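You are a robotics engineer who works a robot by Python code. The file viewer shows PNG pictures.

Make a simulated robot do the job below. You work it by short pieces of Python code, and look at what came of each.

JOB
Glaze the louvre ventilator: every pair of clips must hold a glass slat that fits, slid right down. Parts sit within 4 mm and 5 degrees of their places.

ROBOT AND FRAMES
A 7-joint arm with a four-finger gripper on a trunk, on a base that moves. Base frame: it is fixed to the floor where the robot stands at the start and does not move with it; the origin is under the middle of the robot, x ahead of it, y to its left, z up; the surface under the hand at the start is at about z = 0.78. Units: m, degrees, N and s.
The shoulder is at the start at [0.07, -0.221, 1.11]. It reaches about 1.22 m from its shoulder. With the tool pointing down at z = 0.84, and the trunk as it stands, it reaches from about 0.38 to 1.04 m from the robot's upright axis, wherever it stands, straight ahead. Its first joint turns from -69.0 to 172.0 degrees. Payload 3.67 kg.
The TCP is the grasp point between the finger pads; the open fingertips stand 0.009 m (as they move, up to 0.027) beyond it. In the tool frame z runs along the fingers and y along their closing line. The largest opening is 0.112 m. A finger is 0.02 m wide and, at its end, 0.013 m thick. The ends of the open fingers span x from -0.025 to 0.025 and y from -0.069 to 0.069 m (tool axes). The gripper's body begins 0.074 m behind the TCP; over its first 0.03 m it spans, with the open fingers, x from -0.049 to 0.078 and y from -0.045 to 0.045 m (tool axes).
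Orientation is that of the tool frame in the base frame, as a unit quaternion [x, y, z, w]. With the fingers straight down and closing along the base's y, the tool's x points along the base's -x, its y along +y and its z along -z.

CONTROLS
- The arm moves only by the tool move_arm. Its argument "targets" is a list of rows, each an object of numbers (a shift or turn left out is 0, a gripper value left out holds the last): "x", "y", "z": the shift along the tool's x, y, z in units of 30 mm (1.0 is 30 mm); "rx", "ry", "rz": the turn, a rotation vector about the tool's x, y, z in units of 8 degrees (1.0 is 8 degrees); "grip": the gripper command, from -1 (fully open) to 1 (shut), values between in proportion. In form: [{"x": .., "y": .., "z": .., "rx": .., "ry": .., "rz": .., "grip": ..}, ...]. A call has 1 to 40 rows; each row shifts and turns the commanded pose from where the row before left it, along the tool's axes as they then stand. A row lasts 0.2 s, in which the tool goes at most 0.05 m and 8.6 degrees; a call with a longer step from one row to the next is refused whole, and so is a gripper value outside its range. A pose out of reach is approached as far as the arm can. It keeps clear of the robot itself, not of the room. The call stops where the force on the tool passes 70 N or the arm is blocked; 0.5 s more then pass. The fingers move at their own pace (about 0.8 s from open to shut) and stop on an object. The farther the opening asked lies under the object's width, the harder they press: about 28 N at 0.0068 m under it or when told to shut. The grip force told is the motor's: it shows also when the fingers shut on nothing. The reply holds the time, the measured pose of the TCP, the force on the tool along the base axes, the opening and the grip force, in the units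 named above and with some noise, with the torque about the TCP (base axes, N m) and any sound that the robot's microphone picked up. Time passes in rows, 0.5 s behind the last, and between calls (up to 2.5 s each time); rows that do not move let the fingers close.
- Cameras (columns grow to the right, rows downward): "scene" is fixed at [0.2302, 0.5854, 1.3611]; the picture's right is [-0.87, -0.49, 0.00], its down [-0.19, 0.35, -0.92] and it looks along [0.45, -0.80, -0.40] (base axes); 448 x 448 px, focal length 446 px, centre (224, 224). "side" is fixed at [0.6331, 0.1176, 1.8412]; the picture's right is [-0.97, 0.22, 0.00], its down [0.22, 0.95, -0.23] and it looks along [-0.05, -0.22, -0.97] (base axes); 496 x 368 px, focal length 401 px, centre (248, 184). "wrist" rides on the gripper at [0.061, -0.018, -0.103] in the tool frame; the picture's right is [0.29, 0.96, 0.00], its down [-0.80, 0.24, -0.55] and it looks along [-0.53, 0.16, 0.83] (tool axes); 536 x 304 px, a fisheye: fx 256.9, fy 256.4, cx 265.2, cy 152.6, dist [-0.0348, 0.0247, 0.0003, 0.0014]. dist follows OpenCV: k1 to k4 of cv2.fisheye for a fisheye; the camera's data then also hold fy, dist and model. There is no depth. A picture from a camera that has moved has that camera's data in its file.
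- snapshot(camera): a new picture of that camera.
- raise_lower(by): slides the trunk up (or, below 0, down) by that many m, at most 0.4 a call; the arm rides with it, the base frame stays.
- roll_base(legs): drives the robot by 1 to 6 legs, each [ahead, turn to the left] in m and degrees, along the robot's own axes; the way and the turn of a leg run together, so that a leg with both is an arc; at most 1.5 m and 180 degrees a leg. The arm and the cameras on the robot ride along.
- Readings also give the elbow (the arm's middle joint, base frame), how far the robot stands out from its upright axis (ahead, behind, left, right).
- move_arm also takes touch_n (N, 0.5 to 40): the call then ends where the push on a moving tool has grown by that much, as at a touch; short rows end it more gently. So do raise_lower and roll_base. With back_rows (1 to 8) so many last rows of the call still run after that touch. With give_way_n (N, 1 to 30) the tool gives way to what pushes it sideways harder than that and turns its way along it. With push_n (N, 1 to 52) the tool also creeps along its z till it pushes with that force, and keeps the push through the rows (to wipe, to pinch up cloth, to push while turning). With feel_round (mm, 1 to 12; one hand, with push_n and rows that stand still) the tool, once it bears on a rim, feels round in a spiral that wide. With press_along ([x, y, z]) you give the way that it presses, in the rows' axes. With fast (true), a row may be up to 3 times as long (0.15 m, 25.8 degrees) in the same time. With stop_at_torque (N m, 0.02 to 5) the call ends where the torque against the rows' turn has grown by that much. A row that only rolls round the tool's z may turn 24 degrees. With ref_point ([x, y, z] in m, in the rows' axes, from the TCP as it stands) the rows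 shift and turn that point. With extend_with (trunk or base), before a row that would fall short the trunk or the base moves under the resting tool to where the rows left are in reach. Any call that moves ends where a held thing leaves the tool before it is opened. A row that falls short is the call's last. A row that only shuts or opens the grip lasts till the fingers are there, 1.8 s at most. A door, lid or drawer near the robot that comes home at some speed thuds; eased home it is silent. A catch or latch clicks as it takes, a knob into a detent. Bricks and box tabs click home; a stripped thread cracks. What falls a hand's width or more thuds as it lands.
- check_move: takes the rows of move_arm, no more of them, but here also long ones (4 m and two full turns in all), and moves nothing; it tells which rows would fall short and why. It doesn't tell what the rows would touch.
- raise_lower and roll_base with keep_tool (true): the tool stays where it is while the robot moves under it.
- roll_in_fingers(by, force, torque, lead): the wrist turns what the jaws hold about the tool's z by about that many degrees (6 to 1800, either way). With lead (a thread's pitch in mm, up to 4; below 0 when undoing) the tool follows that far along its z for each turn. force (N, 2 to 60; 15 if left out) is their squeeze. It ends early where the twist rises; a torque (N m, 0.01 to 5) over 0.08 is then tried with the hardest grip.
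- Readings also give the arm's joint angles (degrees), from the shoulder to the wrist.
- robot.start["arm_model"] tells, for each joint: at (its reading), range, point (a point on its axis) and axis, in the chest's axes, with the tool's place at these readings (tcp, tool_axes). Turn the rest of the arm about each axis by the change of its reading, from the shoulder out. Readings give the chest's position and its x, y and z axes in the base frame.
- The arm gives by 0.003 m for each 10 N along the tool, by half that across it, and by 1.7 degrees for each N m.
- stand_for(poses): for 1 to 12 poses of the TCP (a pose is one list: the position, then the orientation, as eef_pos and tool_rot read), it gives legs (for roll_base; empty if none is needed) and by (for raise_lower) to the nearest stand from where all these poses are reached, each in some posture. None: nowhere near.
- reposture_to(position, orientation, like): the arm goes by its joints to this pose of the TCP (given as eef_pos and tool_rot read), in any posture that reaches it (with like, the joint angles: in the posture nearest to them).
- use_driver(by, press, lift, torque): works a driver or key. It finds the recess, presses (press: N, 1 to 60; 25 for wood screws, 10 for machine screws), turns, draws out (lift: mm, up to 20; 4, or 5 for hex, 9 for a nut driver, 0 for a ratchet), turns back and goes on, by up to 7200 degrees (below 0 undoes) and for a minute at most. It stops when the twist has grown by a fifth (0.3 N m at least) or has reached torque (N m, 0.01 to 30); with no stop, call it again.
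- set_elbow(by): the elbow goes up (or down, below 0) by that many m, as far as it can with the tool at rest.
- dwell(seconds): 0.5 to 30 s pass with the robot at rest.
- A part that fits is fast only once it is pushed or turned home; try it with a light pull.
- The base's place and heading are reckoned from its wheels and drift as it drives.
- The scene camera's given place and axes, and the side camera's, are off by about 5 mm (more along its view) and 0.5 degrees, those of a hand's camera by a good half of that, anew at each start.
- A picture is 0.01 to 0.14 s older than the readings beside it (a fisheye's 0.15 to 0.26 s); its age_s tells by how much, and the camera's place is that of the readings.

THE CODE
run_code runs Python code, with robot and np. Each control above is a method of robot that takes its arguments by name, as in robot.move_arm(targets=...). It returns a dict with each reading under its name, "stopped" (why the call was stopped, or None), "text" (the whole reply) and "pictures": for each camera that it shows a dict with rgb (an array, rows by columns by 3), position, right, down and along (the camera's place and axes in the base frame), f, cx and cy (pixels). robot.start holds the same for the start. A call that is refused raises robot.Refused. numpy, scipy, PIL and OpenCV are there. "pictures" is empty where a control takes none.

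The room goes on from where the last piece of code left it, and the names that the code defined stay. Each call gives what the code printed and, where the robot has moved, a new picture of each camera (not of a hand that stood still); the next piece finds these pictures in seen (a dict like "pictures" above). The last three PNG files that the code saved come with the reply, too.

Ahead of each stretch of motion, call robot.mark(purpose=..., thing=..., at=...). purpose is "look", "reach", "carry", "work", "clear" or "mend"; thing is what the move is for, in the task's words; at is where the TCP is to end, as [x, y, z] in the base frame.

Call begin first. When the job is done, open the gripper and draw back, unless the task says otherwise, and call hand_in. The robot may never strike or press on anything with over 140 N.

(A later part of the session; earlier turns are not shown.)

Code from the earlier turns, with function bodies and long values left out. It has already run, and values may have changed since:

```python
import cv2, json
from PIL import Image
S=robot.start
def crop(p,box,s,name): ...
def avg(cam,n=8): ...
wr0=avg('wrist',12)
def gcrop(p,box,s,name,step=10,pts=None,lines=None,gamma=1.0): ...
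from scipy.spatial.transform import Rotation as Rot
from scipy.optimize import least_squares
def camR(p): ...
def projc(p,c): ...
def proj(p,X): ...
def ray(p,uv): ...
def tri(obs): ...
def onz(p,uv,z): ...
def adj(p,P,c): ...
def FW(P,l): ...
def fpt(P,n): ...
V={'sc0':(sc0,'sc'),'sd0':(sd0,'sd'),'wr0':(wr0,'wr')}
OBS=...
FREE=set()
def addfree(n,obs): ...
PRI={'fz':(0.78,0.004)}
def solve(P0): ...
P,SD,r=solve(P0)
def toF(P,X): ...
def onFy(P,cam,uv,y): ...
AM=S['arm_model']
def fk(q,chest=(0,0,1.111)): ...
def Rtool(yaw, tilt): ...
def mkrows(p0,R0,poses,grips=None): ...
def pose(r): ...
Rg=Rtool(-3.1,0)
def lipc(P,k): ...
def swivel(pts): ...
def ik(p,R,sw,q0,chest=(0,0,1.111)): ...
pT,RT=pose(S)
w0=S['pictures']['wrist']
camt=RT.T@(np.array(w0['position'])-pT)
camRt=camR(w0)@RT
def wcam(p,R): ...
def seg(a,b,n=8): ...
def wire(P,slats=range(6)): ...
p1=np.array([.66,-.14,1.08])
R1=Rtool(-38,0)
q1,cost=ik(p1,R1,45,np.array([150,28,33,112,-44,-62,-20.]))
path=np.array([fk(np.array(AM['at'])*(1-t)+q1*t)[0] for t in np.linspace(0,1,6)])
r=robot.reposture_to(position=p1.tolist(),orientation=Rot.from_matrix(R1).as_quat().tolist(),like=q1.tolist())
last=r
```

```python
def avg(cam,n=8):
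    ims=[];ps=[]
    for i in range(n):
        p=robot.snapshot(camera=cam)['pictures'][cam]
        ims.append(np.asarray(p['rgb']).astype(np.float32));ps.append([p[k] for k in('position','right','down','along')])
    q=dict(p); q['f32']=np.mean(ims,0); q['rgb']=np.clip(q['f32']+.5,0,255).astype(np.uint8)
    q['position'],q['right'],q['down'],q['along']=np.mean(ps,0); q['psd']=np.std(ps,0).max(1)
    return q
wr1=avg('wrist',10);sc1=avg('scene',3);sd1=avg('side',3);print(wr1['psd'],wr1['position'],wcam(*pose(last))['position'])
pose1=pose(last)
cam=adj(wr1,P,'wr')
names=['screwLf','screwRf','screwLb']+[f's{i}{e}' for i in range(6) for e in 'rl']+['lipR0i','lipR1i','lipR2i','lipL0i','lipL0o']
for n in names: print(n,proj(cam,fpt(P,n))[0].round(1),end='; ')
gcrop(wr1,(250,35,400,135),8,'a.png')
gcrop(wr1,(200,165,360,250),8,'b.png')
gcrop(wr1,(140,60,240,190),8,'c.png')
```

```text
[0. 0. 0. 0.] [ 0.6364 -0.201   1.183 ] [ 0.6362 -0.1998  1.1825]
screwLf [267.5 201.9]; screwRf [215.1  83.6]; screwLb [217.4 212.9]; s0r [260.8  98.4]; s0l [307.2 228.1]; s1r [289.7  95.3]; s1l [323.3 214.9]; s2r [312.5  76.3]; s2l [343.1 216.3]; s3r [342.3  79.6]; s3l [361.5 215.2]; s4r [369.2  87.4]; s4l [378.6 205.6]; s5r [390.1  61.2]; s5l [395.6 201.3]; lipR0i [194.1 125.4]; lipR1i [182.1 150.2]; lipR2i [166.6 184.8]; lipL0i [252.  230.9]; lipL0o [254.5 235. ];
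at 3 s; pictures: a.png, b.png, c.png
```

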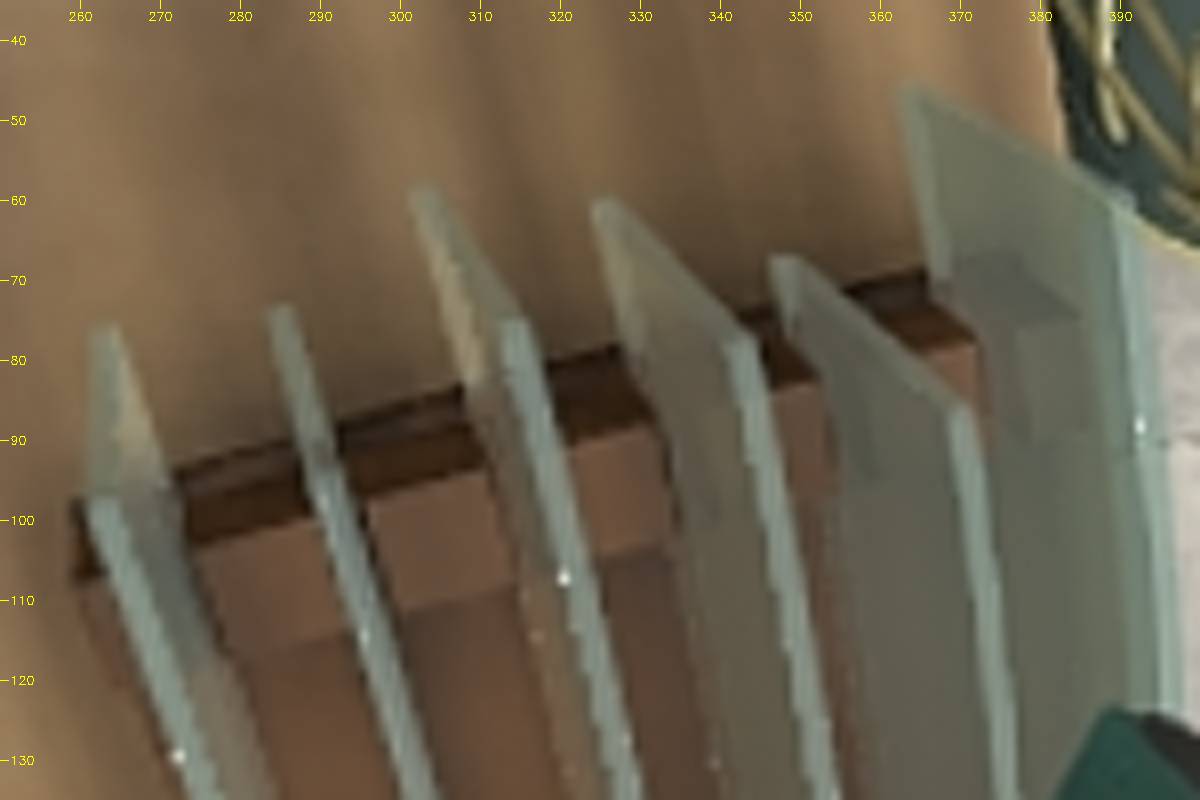

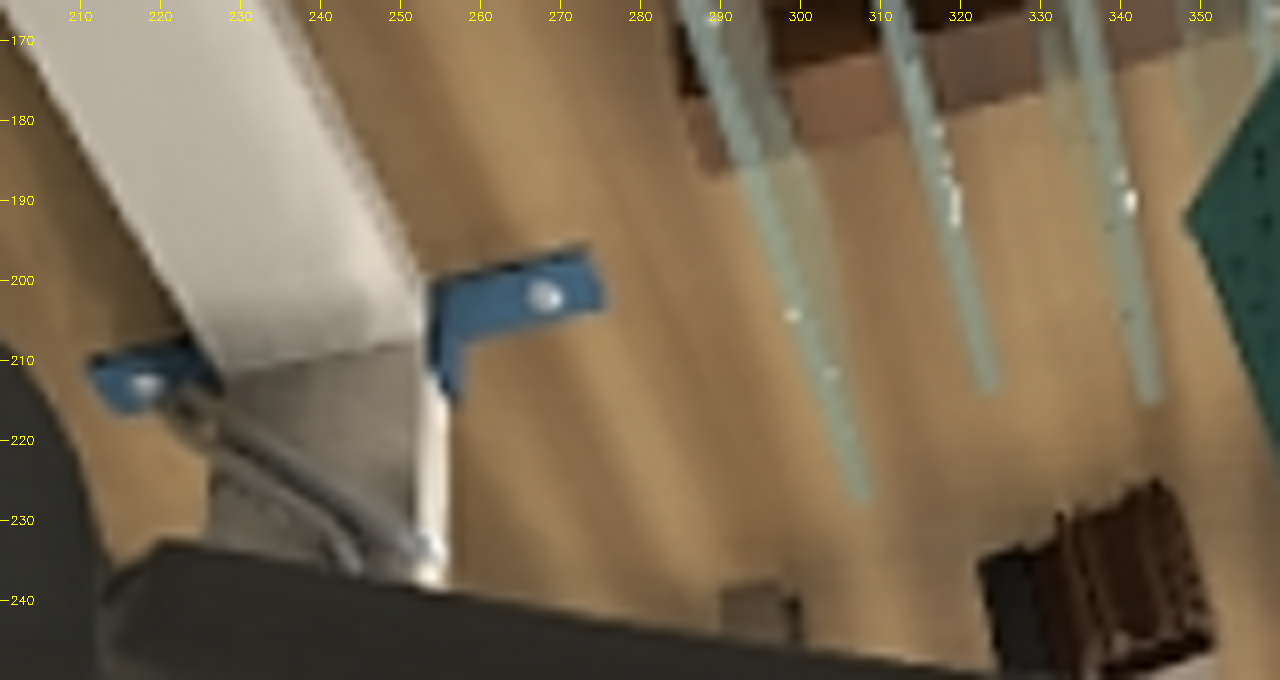

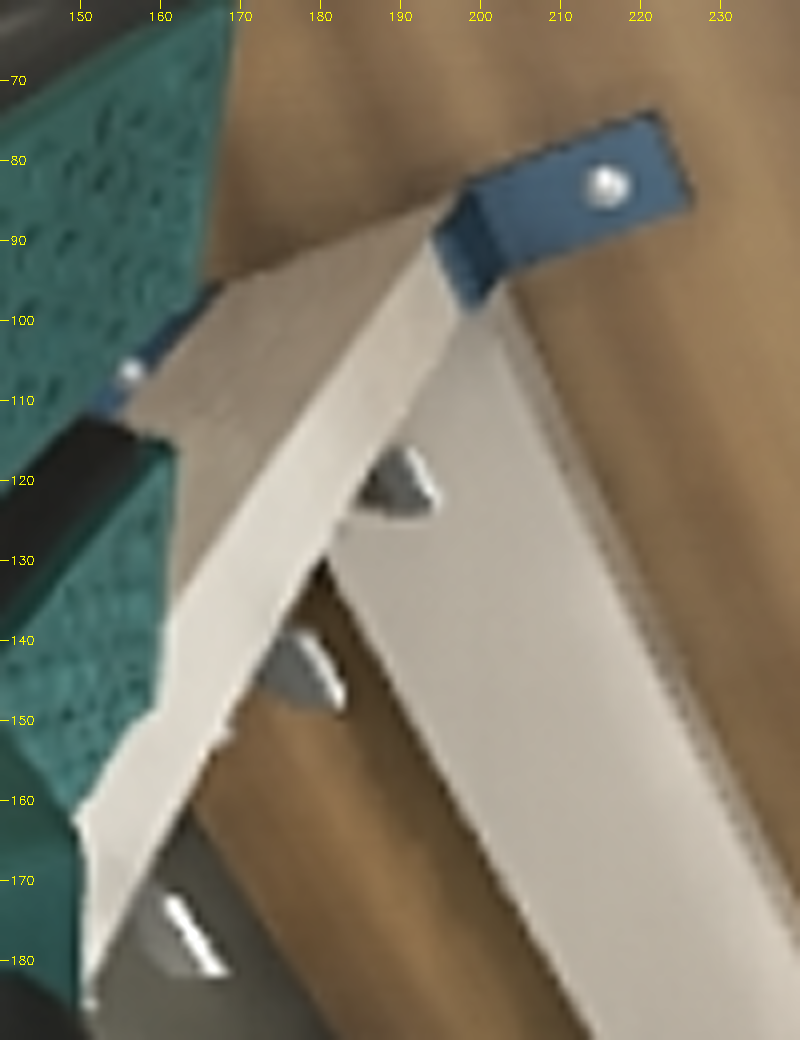

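```python
V['wr1']=(wr1,'wr')
for n,a,b in [('screwLf',268.1,202.0),('screwRf',215.7,83.2),('screwLb',218.2,212.9),('s0r',262.4,97),('s1r',290.9,94.3),('s2r',314,74.8),('s3r',342.8,77.4),('s4r',370,85.6),('s5r',390.2,59.3),
 ('s0l',307.8,228.2),('s1l',323.8,214.6),('s2l',343.9,215.8),('lipR0i',194.8,123.6),('lipR1i',182.9,148.6),('lipR2i',167.5,182.3),('lipR0o',190.4,115.7),('lipR1o',177.7,138.8),('lipR2o',161.1,171.7)]:
    OBS.append((n,'wr1',a,b))
def report():
    print(' | '.join(f'{k} {P[k]:.4f}±{SD[k]:.4f}' for k in P if k[:-1] not in FREE))
    print('rms',np.sqrt(np.mean(res_**2))*.4)
    for i in range(6):
        a=fpt(P,f's{i}r');b=fpt(P,f's{i}l');print(i,(a+b)/2,round(np.linalg.norm(a-b),4),round(np.degrees(np.arctan2(-(b-a)[0],(b-a)[1])),2),toF(P,(a+b)/2))
    rr=res_[:2*len(OBS)].reshape(-1,2)*.4
    print([(o[0],o[1],x.round(1).tolist()) for o,x in zip(OBS,rr) if abs(x).max()>.7])
P,SD,res_=solve(P);report()
camt=np.array([0.061,-0.018,-0.1033])
def tool_from_cam(p):
    R=camR(p).T@camRt; return np.array(p['position'])-R@camt,R
def here(): return tool_from_cam(robot.snapshot(camera='wrist')['pictures']['wrist'])
from scipy.spatial.transform import Slerp
def ease(n):
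    v=np.sin(np.pi*(np.arange(n)+.5)/n)**.6; return np.cumsum(v)/v.sum()
def line(p0,R0,p1,R1,n,e=True):
    ts=np.clip(ease(n),0,1) if e else np.arange(1,n+1)/n
    sl=Slerp([0,1],Rot.from_matrix([R0,R1]))
    return [(p0+(np.array(p1)-p0)*t,sl(t).as_matrix()) for t in ts]
def brief(r): print({k:r.get(k) for k in('stopped','time','eef_pos','ft_force','ft_torque','grip_width','grasp_force','joint angles')}, [l for l in r['text'].split('\n') if l.split(':')[0] not in S])
pc,Rc=here()
p2=np.array([.678,-.055,1.01])
r=robot.move_arm(targets=mkrows(pc,Rc,line(pc,Rc,p2,Rg,6)));brief(r);last=r
wr2=avg('wrist',10);print(tool_from_cam(wr2),Rg)
gcrop(wr2,(235,0,435,110),6,'a.png')
gcrop(wr2,(195,165,355,255),8,'b.png')
gcrop(wr2,(20,0,220,200),6,'c.png')
```

```text
fx 0.7954±0.0013 | fy 0.0250±0.0012 | fz 0.7831±0.0024 | yaw -3.2585±0.1288 | Wo 0.2955±0.0012 | Wi 0.2609±0.0011 | D 0.0598±0.0006 | H 0.3397±0.0015 | hd 0.0177±0.0006 | lipx -0.0059±0.0004 | lipz 0.0963±0.0009 | pitch 0.0620±0.0003 | lipw 0.0135±0.0003 | sx 0.0300±0.0004 | sz 0.0044±0.0008 | sctx 0.0018±0.0018 | scty 0.0044±0.0020 | sctz 0.0001±0.0034 | scrx -0.2028±0.0967 | scry -0.2336±0.1171 | scrz 0.0170±0.0907 | sdtx 0.0004±0.0018 | sdty -0.0002±0.0017 | sdtz 0.0041±0.0034 | sdrx 0.3097±0.0951 | sdry 0.0794±0.1013 | sdrz -0.0689±0.1325 | wrtx -0.0014±0.0010 | wrty 0.0012±0.0011 | wrtz -0.0015±0.0016 | wrrx -0.1907±0.0840 | wrry 0.0745±0.0946 | wrrz 0.0155±0.0990
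rms 0.22084298904993768
0 [0.6888 0.0324 0.89  ] 0.2576 -3.12 [-0.1069  0.0014  0.1069]
1 [0.654  0.0247 0.8905] 0.2244 -3.26 [-0.1412 -0.0083  0.1074]
2 [0.6204 0.0271 0.8905] 0.2577 -3.17 [-0.1748 -0.0078  0.1074]
3 [0.5871 0.0411 0.8908] 0.2568 -3.25 [-0.2089  0.0043  0.1077]
4 [0.5536 0.047  0.8904] 0.2251 -3.3 [-0.2427  0.0082  0.1074]
5 [0.519  0.0361 0.8907] 0.2572 -3.19 [-0.2766 -0.0046  0.1076]
[]
{'stopped': None, 'time': 4.6, 'eef_pos': [0.6796, -0.0538, 1.0113], 'ft_force': [-0.3, 0.4, -0.8], 'ft_torque': [0.03, -0.01, 0.02], 'grip_width': 0.1122, 'grasp_force': 0.0, 'joint angles': [135.8, 24.0, 45.9, 108.7, -53.0, -61.8, -28.3]} ["joints allow a turn about the tool's z of: [220.0, -150.0]"]
(array([ 0.6787, -0.0554,  1.0121]), array([[-0.0556, -0.9984,  0.0041],
       [-0.9985,  0.0556,  0.0008],
       [-0.001 , -0.004 , -1.    ]])) [[-0.0541 -0.9985  0.    ]
 [-0.9985  0.0541  0.    ]
 [ 0.      0.     -1.    ]]
at 5 s; pictures: scene, wrist, side, a.png, b.png, c.png
```

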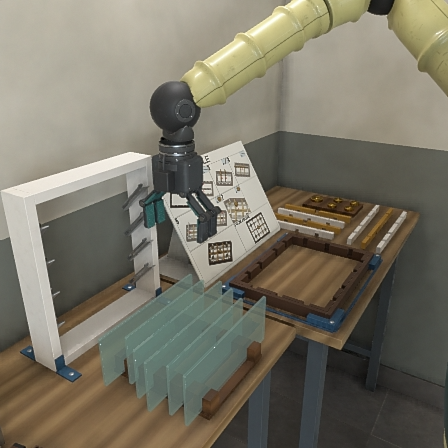

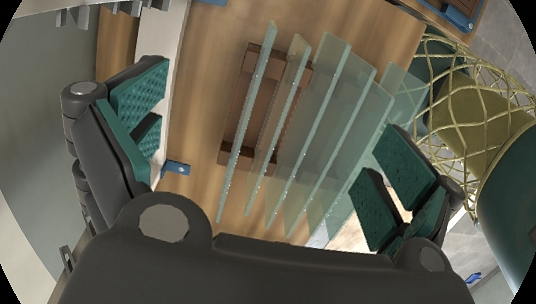

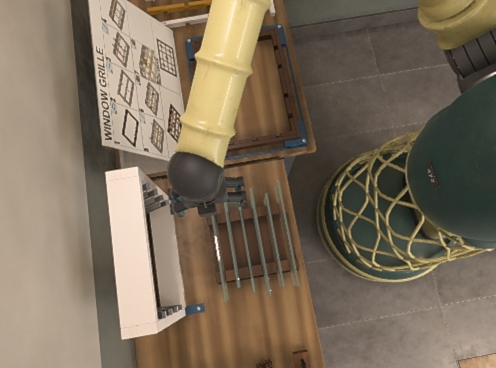

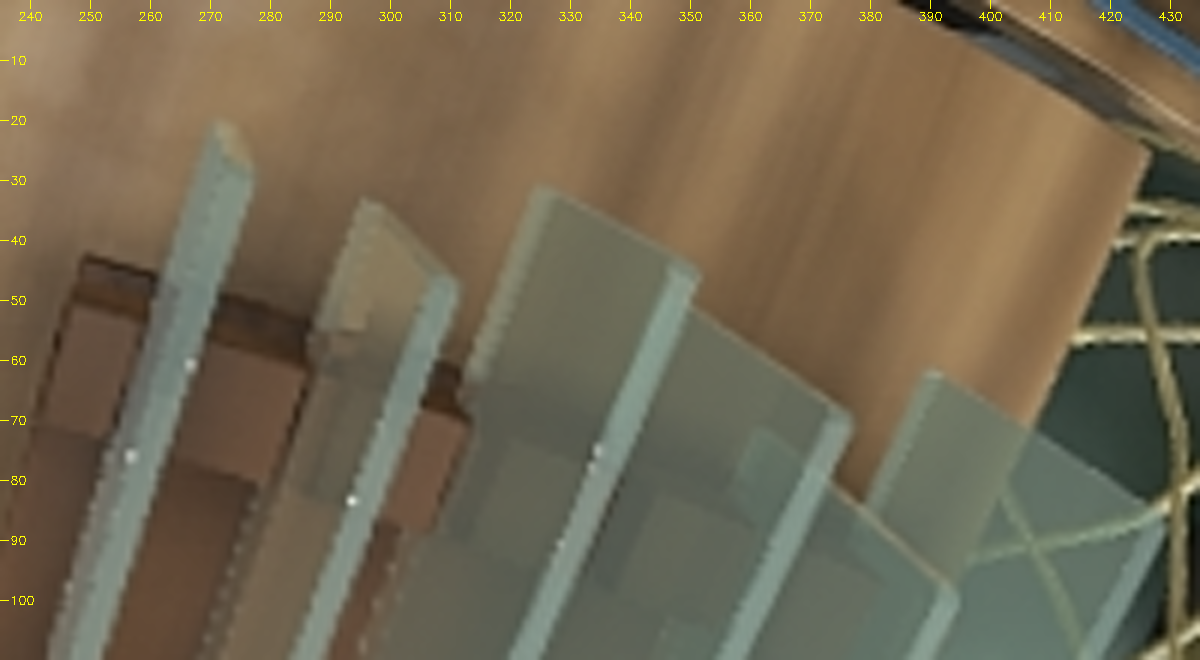

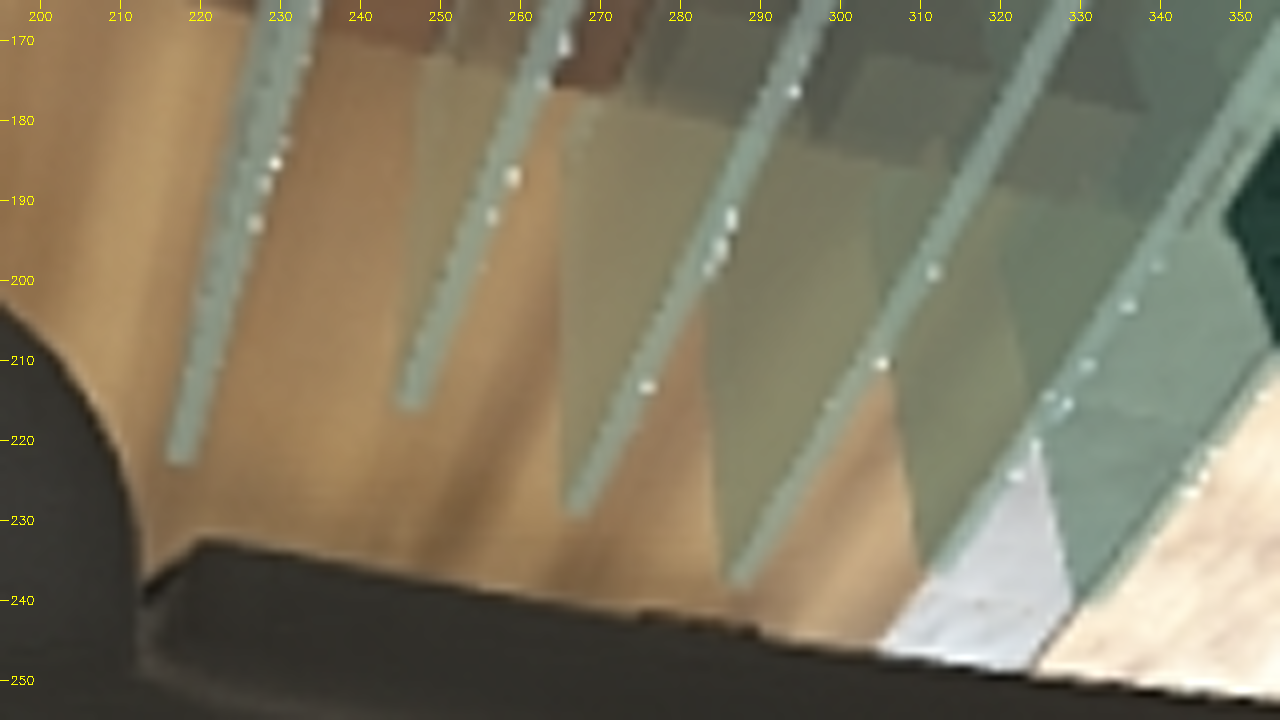

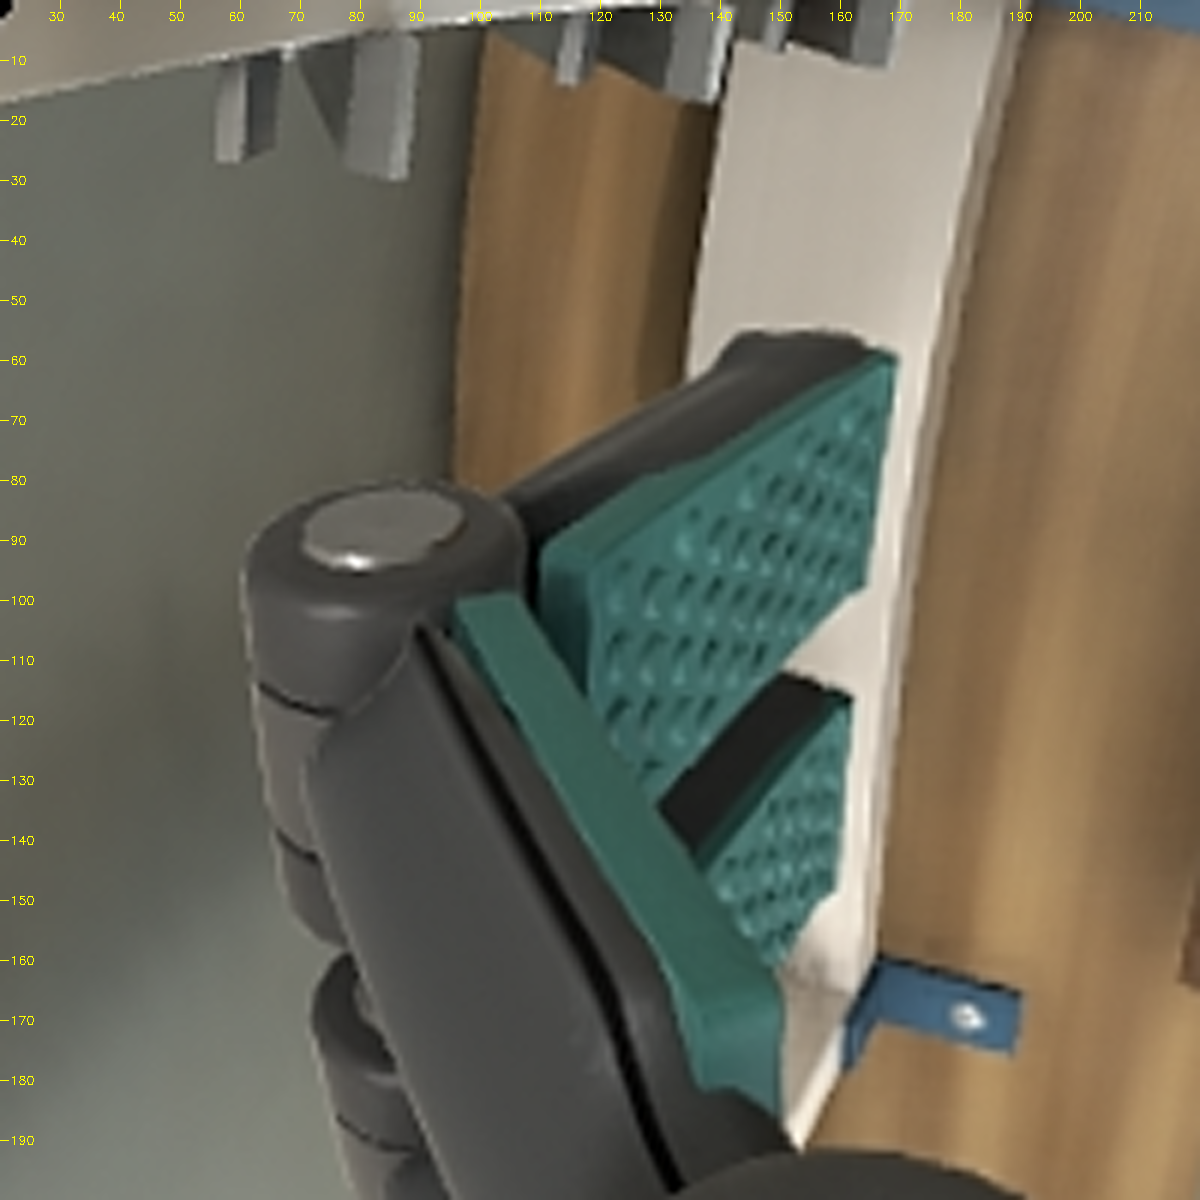

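```python
print(tool_from_cam(last['pictures']['wrist'])[0],tool_from_cam(seen['wrist'])[0],tool_from_cam(wr2)[0],here()[0],tool_from_cam(wr0)[0],tool_from_cam(w0)[0])
V['wr2']=(wr2,'wr')
new=[('screwLf',181.2,169.2),('s0r',275.2,27.6),('s1r',309.3,46.4),('s2r',349.6,44.9),('s3r',375.4,68.6),('s4r',393.8,99.1),('s5r',428.5,86.6),
('s0l',217.3,223.1),('s1l',246,216.5),('s2l',266.6,230),('s3l',286.6,238.8),('s4l',311,237),('s5l',330,241.5),
('lipR2i',87.2,30),('lipR1i',139.2,17.2),('lipR0i',168,11.5)]
cam=adj(wr2,P,'wr')
print([(n,(proj(cam,fpt(P,n))[0]-(a,b)).round(1).tolist()) for n,a,b in new])
for n,a,b in new: OBS.append((n,'wr2',a,b))
P,SD,res_=solve(P);report()
gcrop(wr2,(45,0,180,45),9,'a.png')
gcrop(wr2,(40,220,120,300),10,'b.png')
gcrop(wr2,(335,110,470,270),7,'c.png')
```

```text
Traceback (most recent call last):
  File "code14", line 2, in <module>
    print(tool_from_cam(last['pictures']['wrist'])[0],tool_from_cam(seen['wrist'])[0],tool_from_cam(wr2)[0],here()[0],tool_from_cam(wr0)[0],tool_from_cam(w0)[0])
                        ~~~~~~~~~~~~~~~~^^^^^^^^^
KeyError: 'wrist'
at 5 s; pictures: none, as the robot has not moved
```

```python
print(tool_from_cam(seen['wrist'])[0],tool_from_cam(wr2)[0],here()[0],tool_from_cam(wr0)[0],tool_from_cam(w0)[0])
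V['wr2']=(wr2,'wr')
new=[('screwLf',181.2,169.2),('s0r',275.2,27.6),('s1r',309.3,46.4),('s2r',349.6,44.9),('s3r',375.4,68.6),('s4r',393.8,99.1),('s5r',428.5,86.6),
('s0l',217.3,223.1),('s1l',246,216.5),('s2l',266.6,230),('s3l',286.6,238.8),('s4l',311,237),('s5l',330,241.5),
('lipR2i',87.2,30),('lipR1i',139.2,17.2),('lipR0i',168,11.5)]
cam=adj(wr2,P,'wr')
print([(n,(proj(cam,fpt(P,n))[0]-(a,b)).round(1).tolist()) for n,a,b in new])
for n,a,b in new: OBS.append((n,'wr2',a,b))
P,SD,res_=solve(P);report()
gcrop(wr2,(45,0,180,45),9,'a.png')
gcrop(wr2,(40,220,120,300),10,'b.png')
gcrop(wr2,(335,110,470,270),7,'c.png')
```

```text
[ 0.6787 -0.0554  1.0121] [ 0.6787 -0.0554  1.0121] [ 0.6787 -0.0554  1.0121] [ 0.6332 -0.3196  1.2   ] [ 0.6332 -0.3196  1.2   ]
[('screwLf', [0.6, 2.0]), ('s0r', [-0.1, 2.1]), ('s1r', [0.6, 2.5]), ('s2r', [-0.1, 0.8]), ('s3r', [0.1, 2.4]), ('s4r', [-0.1, 0.8]), ('s5r', [-0.3, 1.1]), ('s0l', [0.5, 2.0]), ('s1l', [0.1, 2.4]), ('s2l', [0.3, 1.6]), ('s3l', [0.3, 1.5]), ('s4l', [0.3, 1.7]), ('s5l', [0.6, 1.3]), ('lipR2i', [-1.0, 6.2]), ('lipR1i', [-1.3, 4.6]), ('lipR0i', [-0.3, 4.0])]
fx 0.7997±0.0008 | fy 0.0245±0.0007 | fz 0.7816±0.0021 | yaw -3.4793±0.1221 | Wo 0.2967±0.0010 | Wi 0.2617±0.0008 | D 0.0600±0.0005 | H 0.3407±0.0012 | hd 0.0177±0.0006 | lipx -0.0062±0.0004 | lipz 0.0970±0.0009 | pitch 0.0621±0.0003 | lipw 0.0128±0.0003 | sx 0.0300±0.0004 | sz 0.0040±0.0008 | sctx -0.0032±0.0016 | scty 0.0055±0.0019 | sctz -0.0009±0.0024 | scrx -0.2538±0.0905 | scry -0.3893±0.1110 | scrz -0.1213±0.0854 | sdtx -0.0020±0.0017 | sdty 0.0005±0.0016 | sdtz 0.0021±0.0028 | sdrx 0.3353±0.0934 | sdry 0.1111±0.0999 | sdrz -0.3208±0.1261 | wrtx -0.0054±0.0006 | wrty 0.0021±0.0010 | wrtz -0.0009±0.0015 | wrrx -0.2154±0.0685 | wrry 0.0314±0.0827 | wrrz -0.1955±0.0872
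rms 0.3203131342597075
0 [0.6928 0.0325 0.8886] 0.2581 -3.37 [-0.1071  0.0016  0.107 ]
1 [0.6581 0.0248 0.8888] 0.2247 -3.38 [-0.1413 -0.0082  0.1072]
2 [0.6241 0.0279 0.8892] 0.2577 -3.43 [-0.1754 -0.0073  0.1076]
3 [0.5909 0.0416 0.8892] 0.2574 -3.44 [-0.2095  0.0045  0.1076]
4 [0.5572 0.0479 0.889 ] 0.2249 -3.59 [-0.2435  0.0087  0.1074]
5 [0.5224 0.0371 0.8893] 0.2577 -3.49 [-0.2775 -0.0042  0.1077]
[('lipL3o', 'sc0', [0.8, 0.0]), ('screwRf', 'wr1', [0.0, -0.8]), ('s0l', 'wr1', [-0.1, -0.8]), ('s1l', 'wr1', [0.0, -0.7]), ('lipR1i', 'wr1', [0.1, -1.1]), ('lipR2i', 'wr1', [-0.0, -0.7]), ('screwLf', 'wr2', [0.1, 0.8]), ('lipR1i', 'wr2', [-0.8, 0.5]), ('lipR0i', 'wr2', [0.0, 0.9])]
at 5 s; pictures: a.png, b.png, c.png
```

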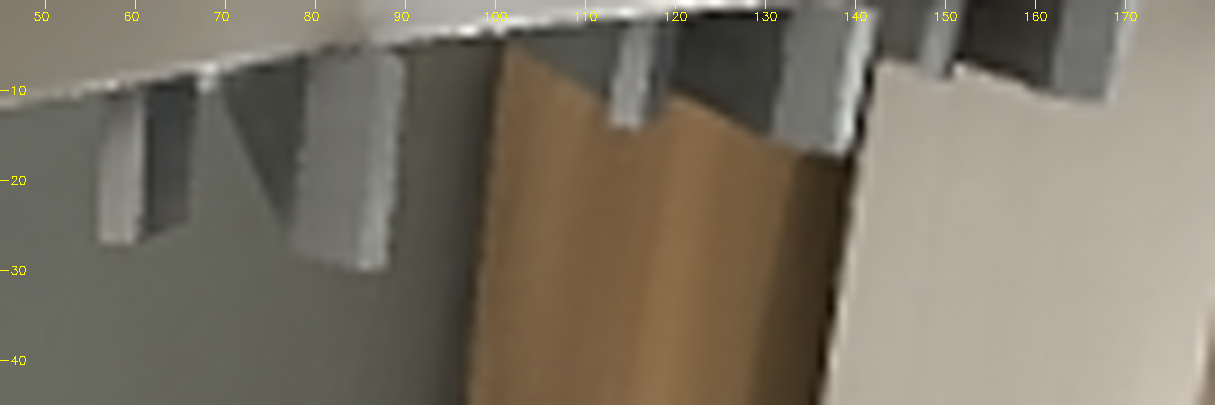

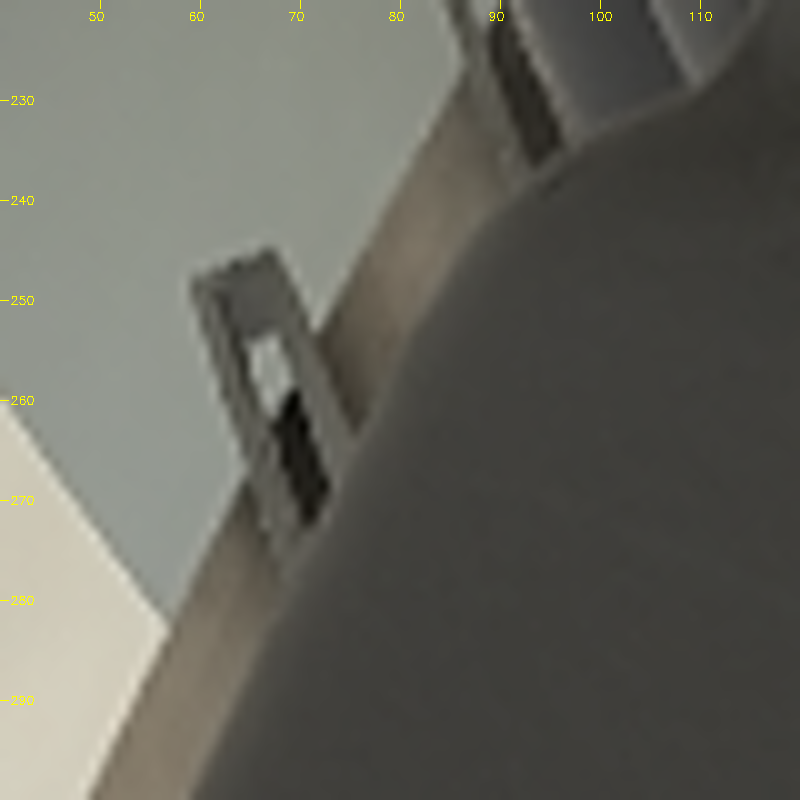

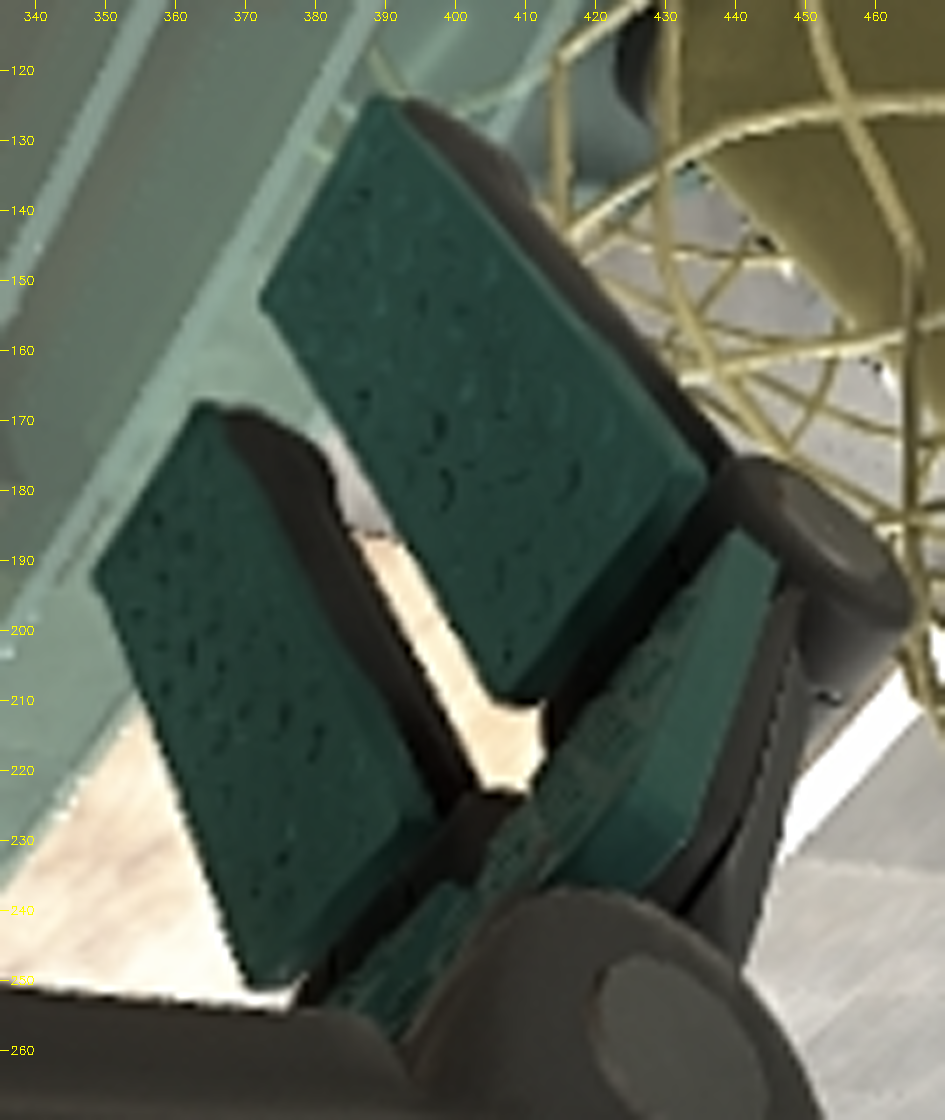

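```python
wtool=wcam(np.zeros(3),np.eye(3))
PADS=[(1,1,-1,0,169.5,59.3),(1,0,-1,0,164.3,97.8),(-1,0,-1,0,162.3,116),(-1,1,-1,0,159.3,148),
(1,1,1,0,388,123.2),(1,0,1,0,371.8,153),(-1,0,1,0,363.3,167),(-1,1,1,0,348,192),
(1,1,-1,1,118,95),(1,1,1,1,432.5,178),(1,0,1,1,405.5,210.3),(-1,1,1,1,370,251.5)]
P.update(pxo=.0245,pxi=.005,py=.056,pz=.009,pL=.036)
PRI.update(pxo=(.025,.0007),pxi=(.005,.0007),py=(.0561,.0002),pz=(.009,.0007))
def padpt(P,sx,o,sy,rear): return np.array([sx*(P['pxo'] if o else P['pxi']),sy*P['py'],P['pz']-rear*P['pL']])
def getcam(P,v):
    p,c=V[v];q=adj(p,P,c)
    if v+'_x' in P: q['position']=q['position']+[P[v+'_x'],P[v+'_y'],P[v+'_z']]
    return q
def addview(v,p,s=.0007):
    V[v]=(p,'wr')
    for k in'xyz': P[v+'_'+k]=0.;PRI[v+'_'+k]=(0,s)
for v in('wr0','wr1','wr2'): addview(v,V[v][0])
EXTRA=[]
def solve(P0):
    ks=list(P0)
    def res(x):
        P=dict(zip(ks,x)); C={v:getcam(P,v) for v in V}
        r=[(proj(C[v],fpt(P,n))[0]-(a,b))/0.4 for n,v,a,b in OBS]
        ct=adj(wtool,P,'wr')
        r+=[(proj(ct,padpt(P,*o[:4]))[0]-o[4:])/0.5 for o in PADS]
        for f in EXTRA: r.append(f(P,C))
        return np.r_[np.concatenate(r),[(P[k]-m)/s for k,(m,s) in PRI.items()]]
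    s=least_squares(res,[P0[k] for k in ks],x_scale='jac')
    sd=np.sqrt(np.diag(np.linalg.pinv(s.jac.T@s.jac)))
    return dict(zip(ks,s.x)),dict(zip(ks,sd)),s.fun
P,SD,res_=solve(P);report()
print((res_[2*len(OBS):2*len(OBS)+24].reshape(-1,2)*.5).round(1).tolist())
```

```text
fx 0.7983±0.0007 | fy 0.0246±0.0008 | fz 0.7789±0.0017 | yaw -3.5182±0.0941 | Wo 0.2961±0.0010 | Wi 0.2613±0.0009 | D 0.0598±0.0005 | H 0.3404±0.0013 | hd 0.0177±0.0006 | lipx -0.0062±0.0004 | lipz 0.0967±0.0009 | pitch 0.0622±0.0003 | lipw 0.0130±0.0003 | sx 0.0301±0.0004 | sz 0.0041±0.0008 | sctx -0.0029±0.0014 | scty 0.0072±0.0016 | sctz 0.0006±0.0029 | scrx -0.1758±0.0889 | scry -0.4327±0.0900 | scrz -0.0920±0.0786 | sdtx -0.0016±0.0017 | sdty 0.0011±0.0016 | sdtz 0.0061±0.0025 | sdrx 0.3422±0.0936 | sdry 0.0578±0.0991 | sdrz -0.3394±0.0998 | wrtx -0.0037±0.0002 | wrty 0.0008±0.0004 | wrtz 0.0022±0.0007 | wrrx -0.2560±0.0635 | wrry 0.0454±0.0718 | wrrz -0.1911±0.0547 | pxo 0.0245±0.0001 | pxi 0.0053±0.0001 | py 0.0563±0.0002 | pz 0.0085±0.0006 | pL 0.0457±0.0003 | wr0_x -0.0002±0.0005 | wr0_y 0.0000±0.0006 | wr0_z -0.0002±0.0006 | wr1_x -0.0002±0.0004 | wr1_y -0.0006±0.0005 | wr1_z -0.0001±0.0005 | wr2_x 0.0003±0.0005 | wr2_y 0.0004±0.0005 | wr2_z 0.0009±0.0005
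rms 0.3370700309637375
0 [0.6914 0.0327 0.8859] 0.2577 -3.4 [-0.1072  0.0015  0.107 ]
1 [0.6567 0.025  0.8861] 0.2244 -3.44 [-0.1414 -0.0083  0.1073]
2 [0.6228 0.028  0.8866] 0.2573 -3.49 [-0.1754 -0.0074  0.1077]
3 [0.5896 0.0419 0.8867] 0.2571 -3.52 [-0.2094  0.0044  0.1079]
4 [0.556  0.0482 0.8866] 0.2246 -3.68 [-0.2433  0.0086  0.1077]
5 [0.5213 0.0373 0.8869] 0.2574 -3.57 [-0.2773 -0.0043  0.108 ]
[('lipL3o', 'sc0', [0.8, 0.0]), ('lipR1i', 'wr1', [-0.1, -0.7]), ('s2r', 'wr2', [-0.0, -0.7]), ('lipR0i', 'wr2', [0.2, 0.9])]
[[-0.5, -0.1], [-0.7, -0.8], [-0.7, -0.1], [-0.2, -0.9], [0.5, -0.4], [0.5, -0.7], [0.4, 0.1], [0.6, -0.3], [1.8, 0.4], [-1.2, -0.8], [-0.2, 1.6], [-0.6, 1.7]]
at 5 s; pictures: none, as the robot has not moved
```

```python
PADS=PADS[:8];PRI['pL']=(.045,.001)
P,SD,res_=solve(P);report()
def slatc(P,i): return (fpt(P,f's{i}r')+fpt(P,f's{i}l'))/2
YAW=-3.45;Rg=Rtool(YAW,0);Ri=Rtool(YAW,45)
c=slatc(P,0)
pc,Rc=here()
pre=c+[0,0,.045]
def bez(ctrl,t):
    c=np.array(ctrl,float)
    while len(c)>1: c=c[:-1]*(1-t)+c[1:]*t
    return c[0]
sl=Slerp([0,1],Rot.from_matrix([Rc,Rg]))
ps=[(bez([pc,pre+[0,-.015,.04],pre],t),sl(t).as_matrix()) for t in np.clip(ease(7),0,1)]
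GO=0.68
robot.mark(purpose='reach',thing='glass slat nearest the ventilator',at=(c-[0,0,.002]).tolist())
r=robot.move_arm(targets=mkrows(pc,Rc,ps,[GO]*7));brief(r);last=r
wr3=avg('wrist',10);sc3=avg('scene',3);print(pre,tool_from_cam(wr3))
cam=adj(wr3,P,'wr')
gcrop(wr3,(0,0,536,304),2.5,'a.png',step=20,pts=[proj(cam,fpt(P,f's{i}{e}'))[0] for i in range(6) for e in 'lr'])
gcrop(sc3,(100,200,220,340),8,'b.png')
```

```text
fx 0.7979±0.0008 | fy 0.0247±0.0009 | fz 0.7793±0.0017 | yaw -3.4024±0.0999 | Wo 0.2963±0.0010 | Wi 0.2615±0.0009 | D 0.0599±0.0005 | H 0.3404±0.0013 | hd 0.0177±0.0006 | lipx -0.0061±0.0004 | lipz 0.0967±0.0009 | pitch 0.0621±0.0003 | lipw 0.0129±0.0003 | sx 0.0300±0.0004 | sz 0.0042±0.0008 | sctx -0.0015±0.0015 | scty 0.0073±0.0016 | sctz 0.0002±0.0029 | scrx -0.2067±0.0892 | scry -0.3555±0.0934 | scrz -0.0689±0.0796 | sdtx -0.0008±0.0017 | sdty 0.0008±0.0016 | sdtz 0.0053±0.0025 | sdrx 0.3357±0.0937 | sdry 0.0950±0.0995 | sdrz -0.2421±0.1045 | wrtx -0.0038±0.0002 | wrty 0.0005±0.0004 | wrtz 0.0016±0.0007 | wrrx -0.1951±0.0665 | wrry 0.0185±0.0753 | wrrz -0.0670±0.0649 | pxo 0.0248±0.0002 | pxi 0.0051±0.0001 | py 0.0562±0.0002 | pz 0.0085±0.0006 | pL 0.0450±0.0010 | wr0_x 0.0002±0.0005 | wr0_y 0.0000±0.0006 | wr0_z -0.0001±0.0006 | wr1_x -0.0002±0.0004 | wr1_y -0.0007±0.0005 | wr1_z -0.0002±0.0005 | wr2_x -0.0000±0.0005 | wr2_y 0.0005±0.0005 | wr2_z 0.0008±0.0005
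rms 0.27185946148593415
0 [0.6911 0.0326 0.8862] 0.2579 -3.28 [-0.1071  0.0016  0.1069]
1 [0.6564 0.0249 0.8864] 0.2246 -3.32 [-0.1413 -0.0082  0.1071]
2 [0.6224 0.0278 0.8868] 0.2575 -3.37 [-0.1754 -0.0073  0.1075]
3 [0.5892 0.0416 0.8869] 0.2574 -3.4 [-0.2093  0.0044  0.1076]
4 [0.5556 0.0478 0.8867] 0.2249 -3.55 [-0.2433  0.0087  0.1074]
5 [0.5209 0.0369 0.8871] 0.2577 -3.45 [-0.2773 -0.0043  0.1078]
[('lipL3o', 'sc0', [0.8, 0.1]), ('lipR1i', 'wr1', [-0.1, -0.8]), ('s2r', 'wr2', [-0.0, -0.7]), ('lipR0i', 'wr2', [0.3, 0.8])]
{'stopped': None, 'time': 6.6, 'eef_pos': [0.6915, 0.0347, 0.9287], 'ft_force': [-0.6, 0.3, -0.1], 'ft_torque': [0.0, -0.02, 0.01], 'grip_width': 0.0187, 'grasp_force': 0.0, 'joint angles': [128.0, 13.9, 46.9, 104.2, -55.6, -55.8, -21.9]} ["joints allow a turn about the tool's z of: [180.0, -160.0]"]
[0.6911 0.0326 0.9312] (array([0.6913, 0.0349, 0.9301]), array([[-0.0563, -0.9984,  0.0052],
       [-0.9984,  0.0563, -0.0048],
       [ 0.0045, -0.0054, -1.    ]]))
at 7 s; pictures: scene, wrist, side, a.png, b.png
```

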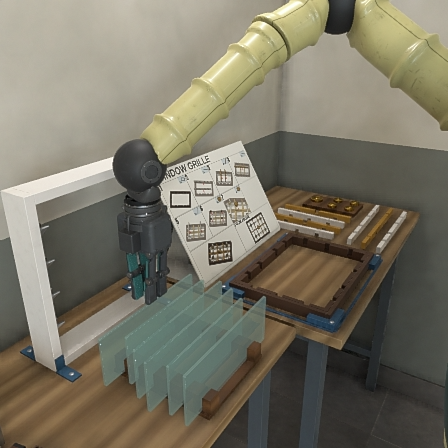

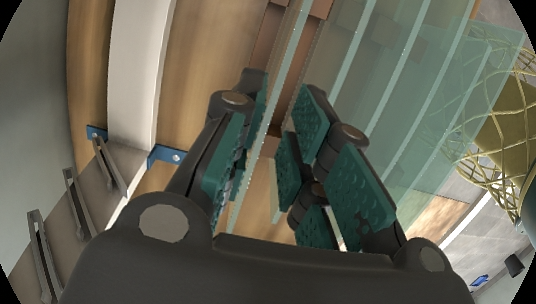

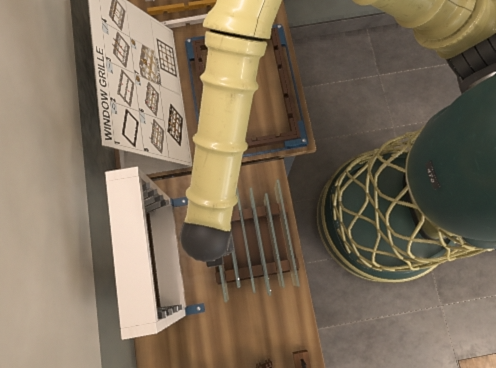

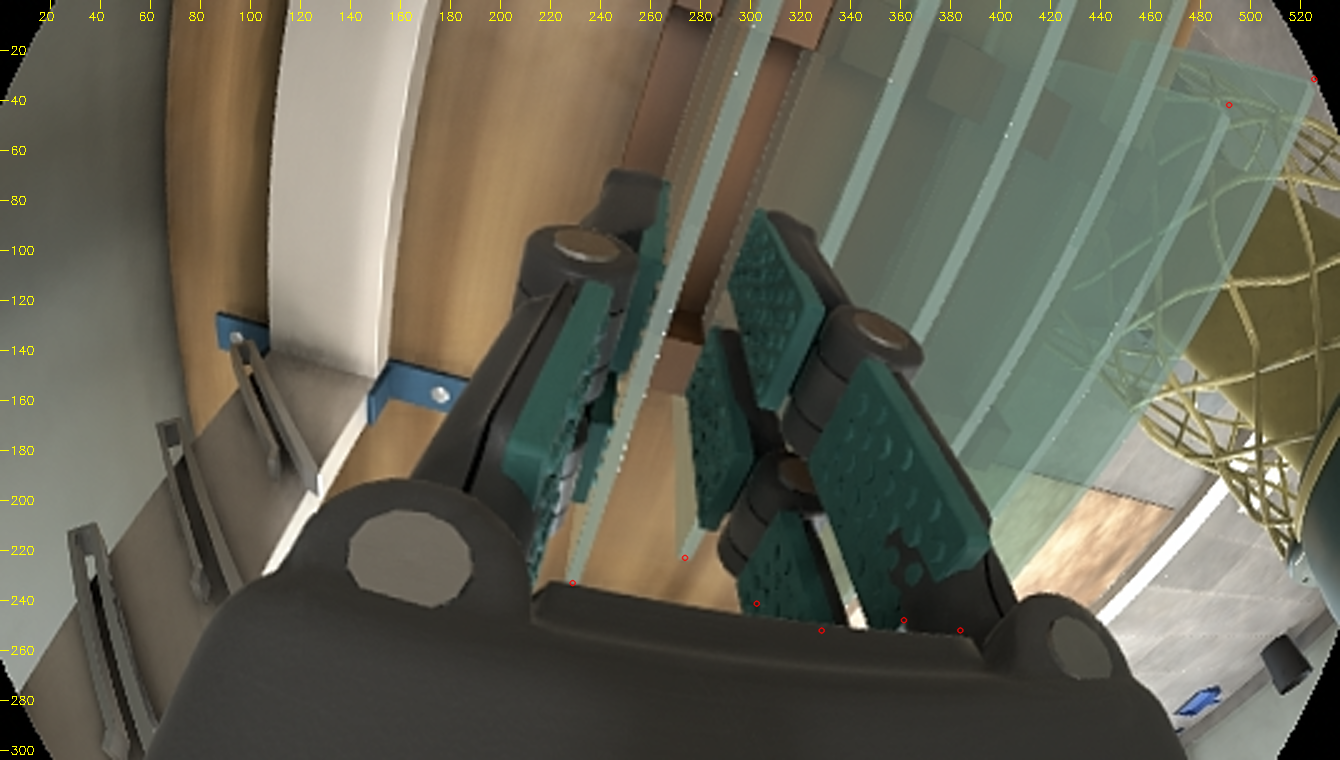

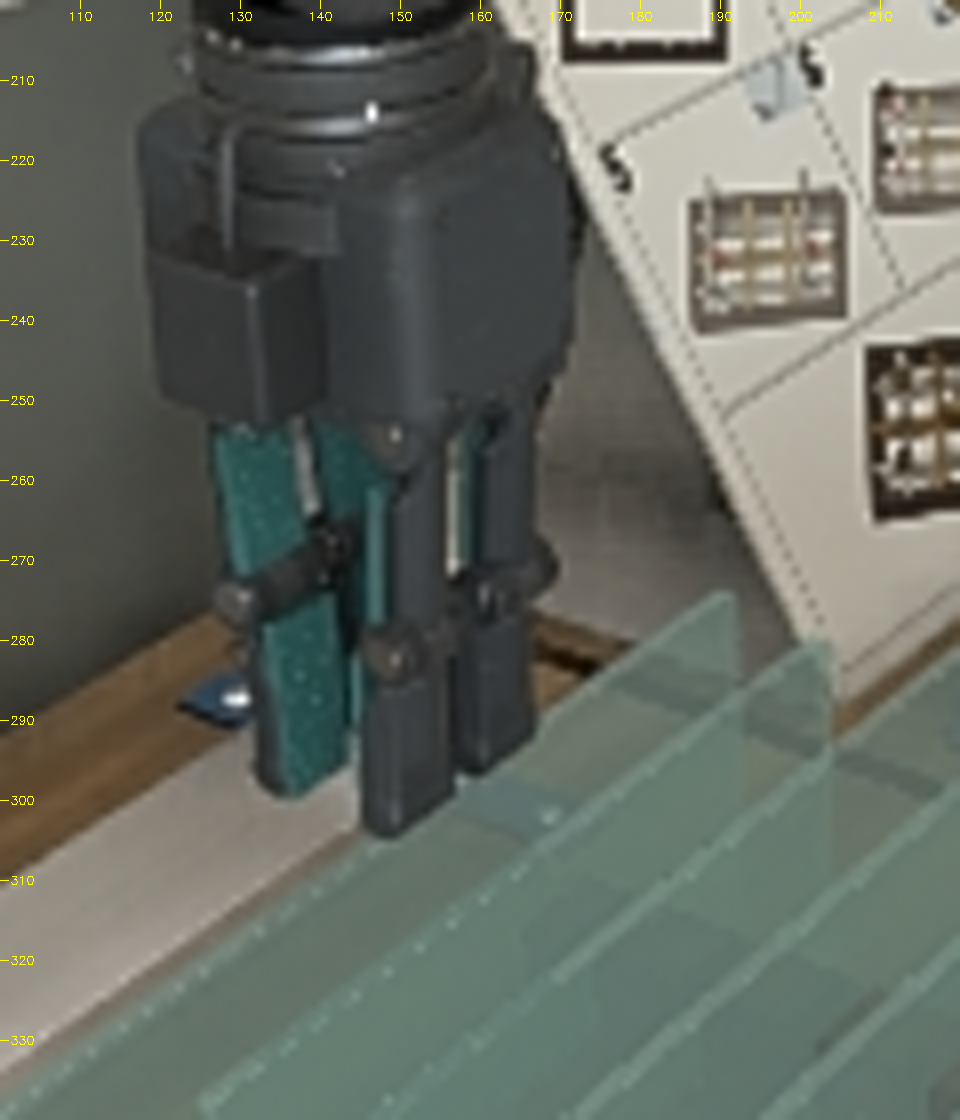

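```python
gcrop(wr3,(80,115,200,215),10,'a.png')
gcrop(wr3,(15,160,110,304),8,'b.png')
def rect(cam,img,fn,ur,vr,s,name,grid=.01,lines=None):
    us=np.arange(ur[0],ur[1],1/s);vs=np.arange(vr[1],vr[0],-1/s);U,W=np.meshgrid(us,vs)
    uv=proj(cam,fn(U.ravel(),W.ravel())).reshape(*U.shape,2).astype(np.float32)-.5
    o=cv2.remap(img,uv[...,0],uv[...,1],cv2.INTER_CUBIC)
    for u in np.arange(np.ceil(ur[0]/grid),ur[1]/grid)*grid:
        X=int(round((u-ur[0])*s));cv2.putText(o,f'{u*1000:.0f}',(X+2,12),0,.4,(255,255,0),1)
        for v in np.arange(np.ceil(vr[0]/grid),vr[1]/grid)*grid:
            Y=int(round((vr[1]-v)*s));cv2.drawMarker(o,(X,Y),(255,255,0),cv2.MARKER_CROSS,5,1);cv2.putText(o,f'{v*1000:.0f}',(2,Y-2),0,.4,(255,255,0),1)
    if name: Image.fromarray(o).save(name)
    return o
def clipfn(P,k,y,ang=45):
    a=np.radians(ang)
    return lambda u,n: FW(P,np.c_[P['lipx']+u*np.sin(a)+n*np.cos(a),np.full_like(u,y),P['lipz']+k*P['pitch']-u*np.cos(a)+n*np.sin(a)])
cam=adj(wr3,P,'wr')
img=(255*np.clip(wr3['f32']/200,0,1)**.8).astype(np.uint8)
Image.fromarray(np.vstack([rect(cam,img,clipfn(P,k,P['Wi']/2-P['lipw']),(-.015,.115),(-.012,.025),9000,None) for k in(2,1,0)])).save('c.png')
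```

```text
at 7 s; pictures: a.png, b.png, c.png
```

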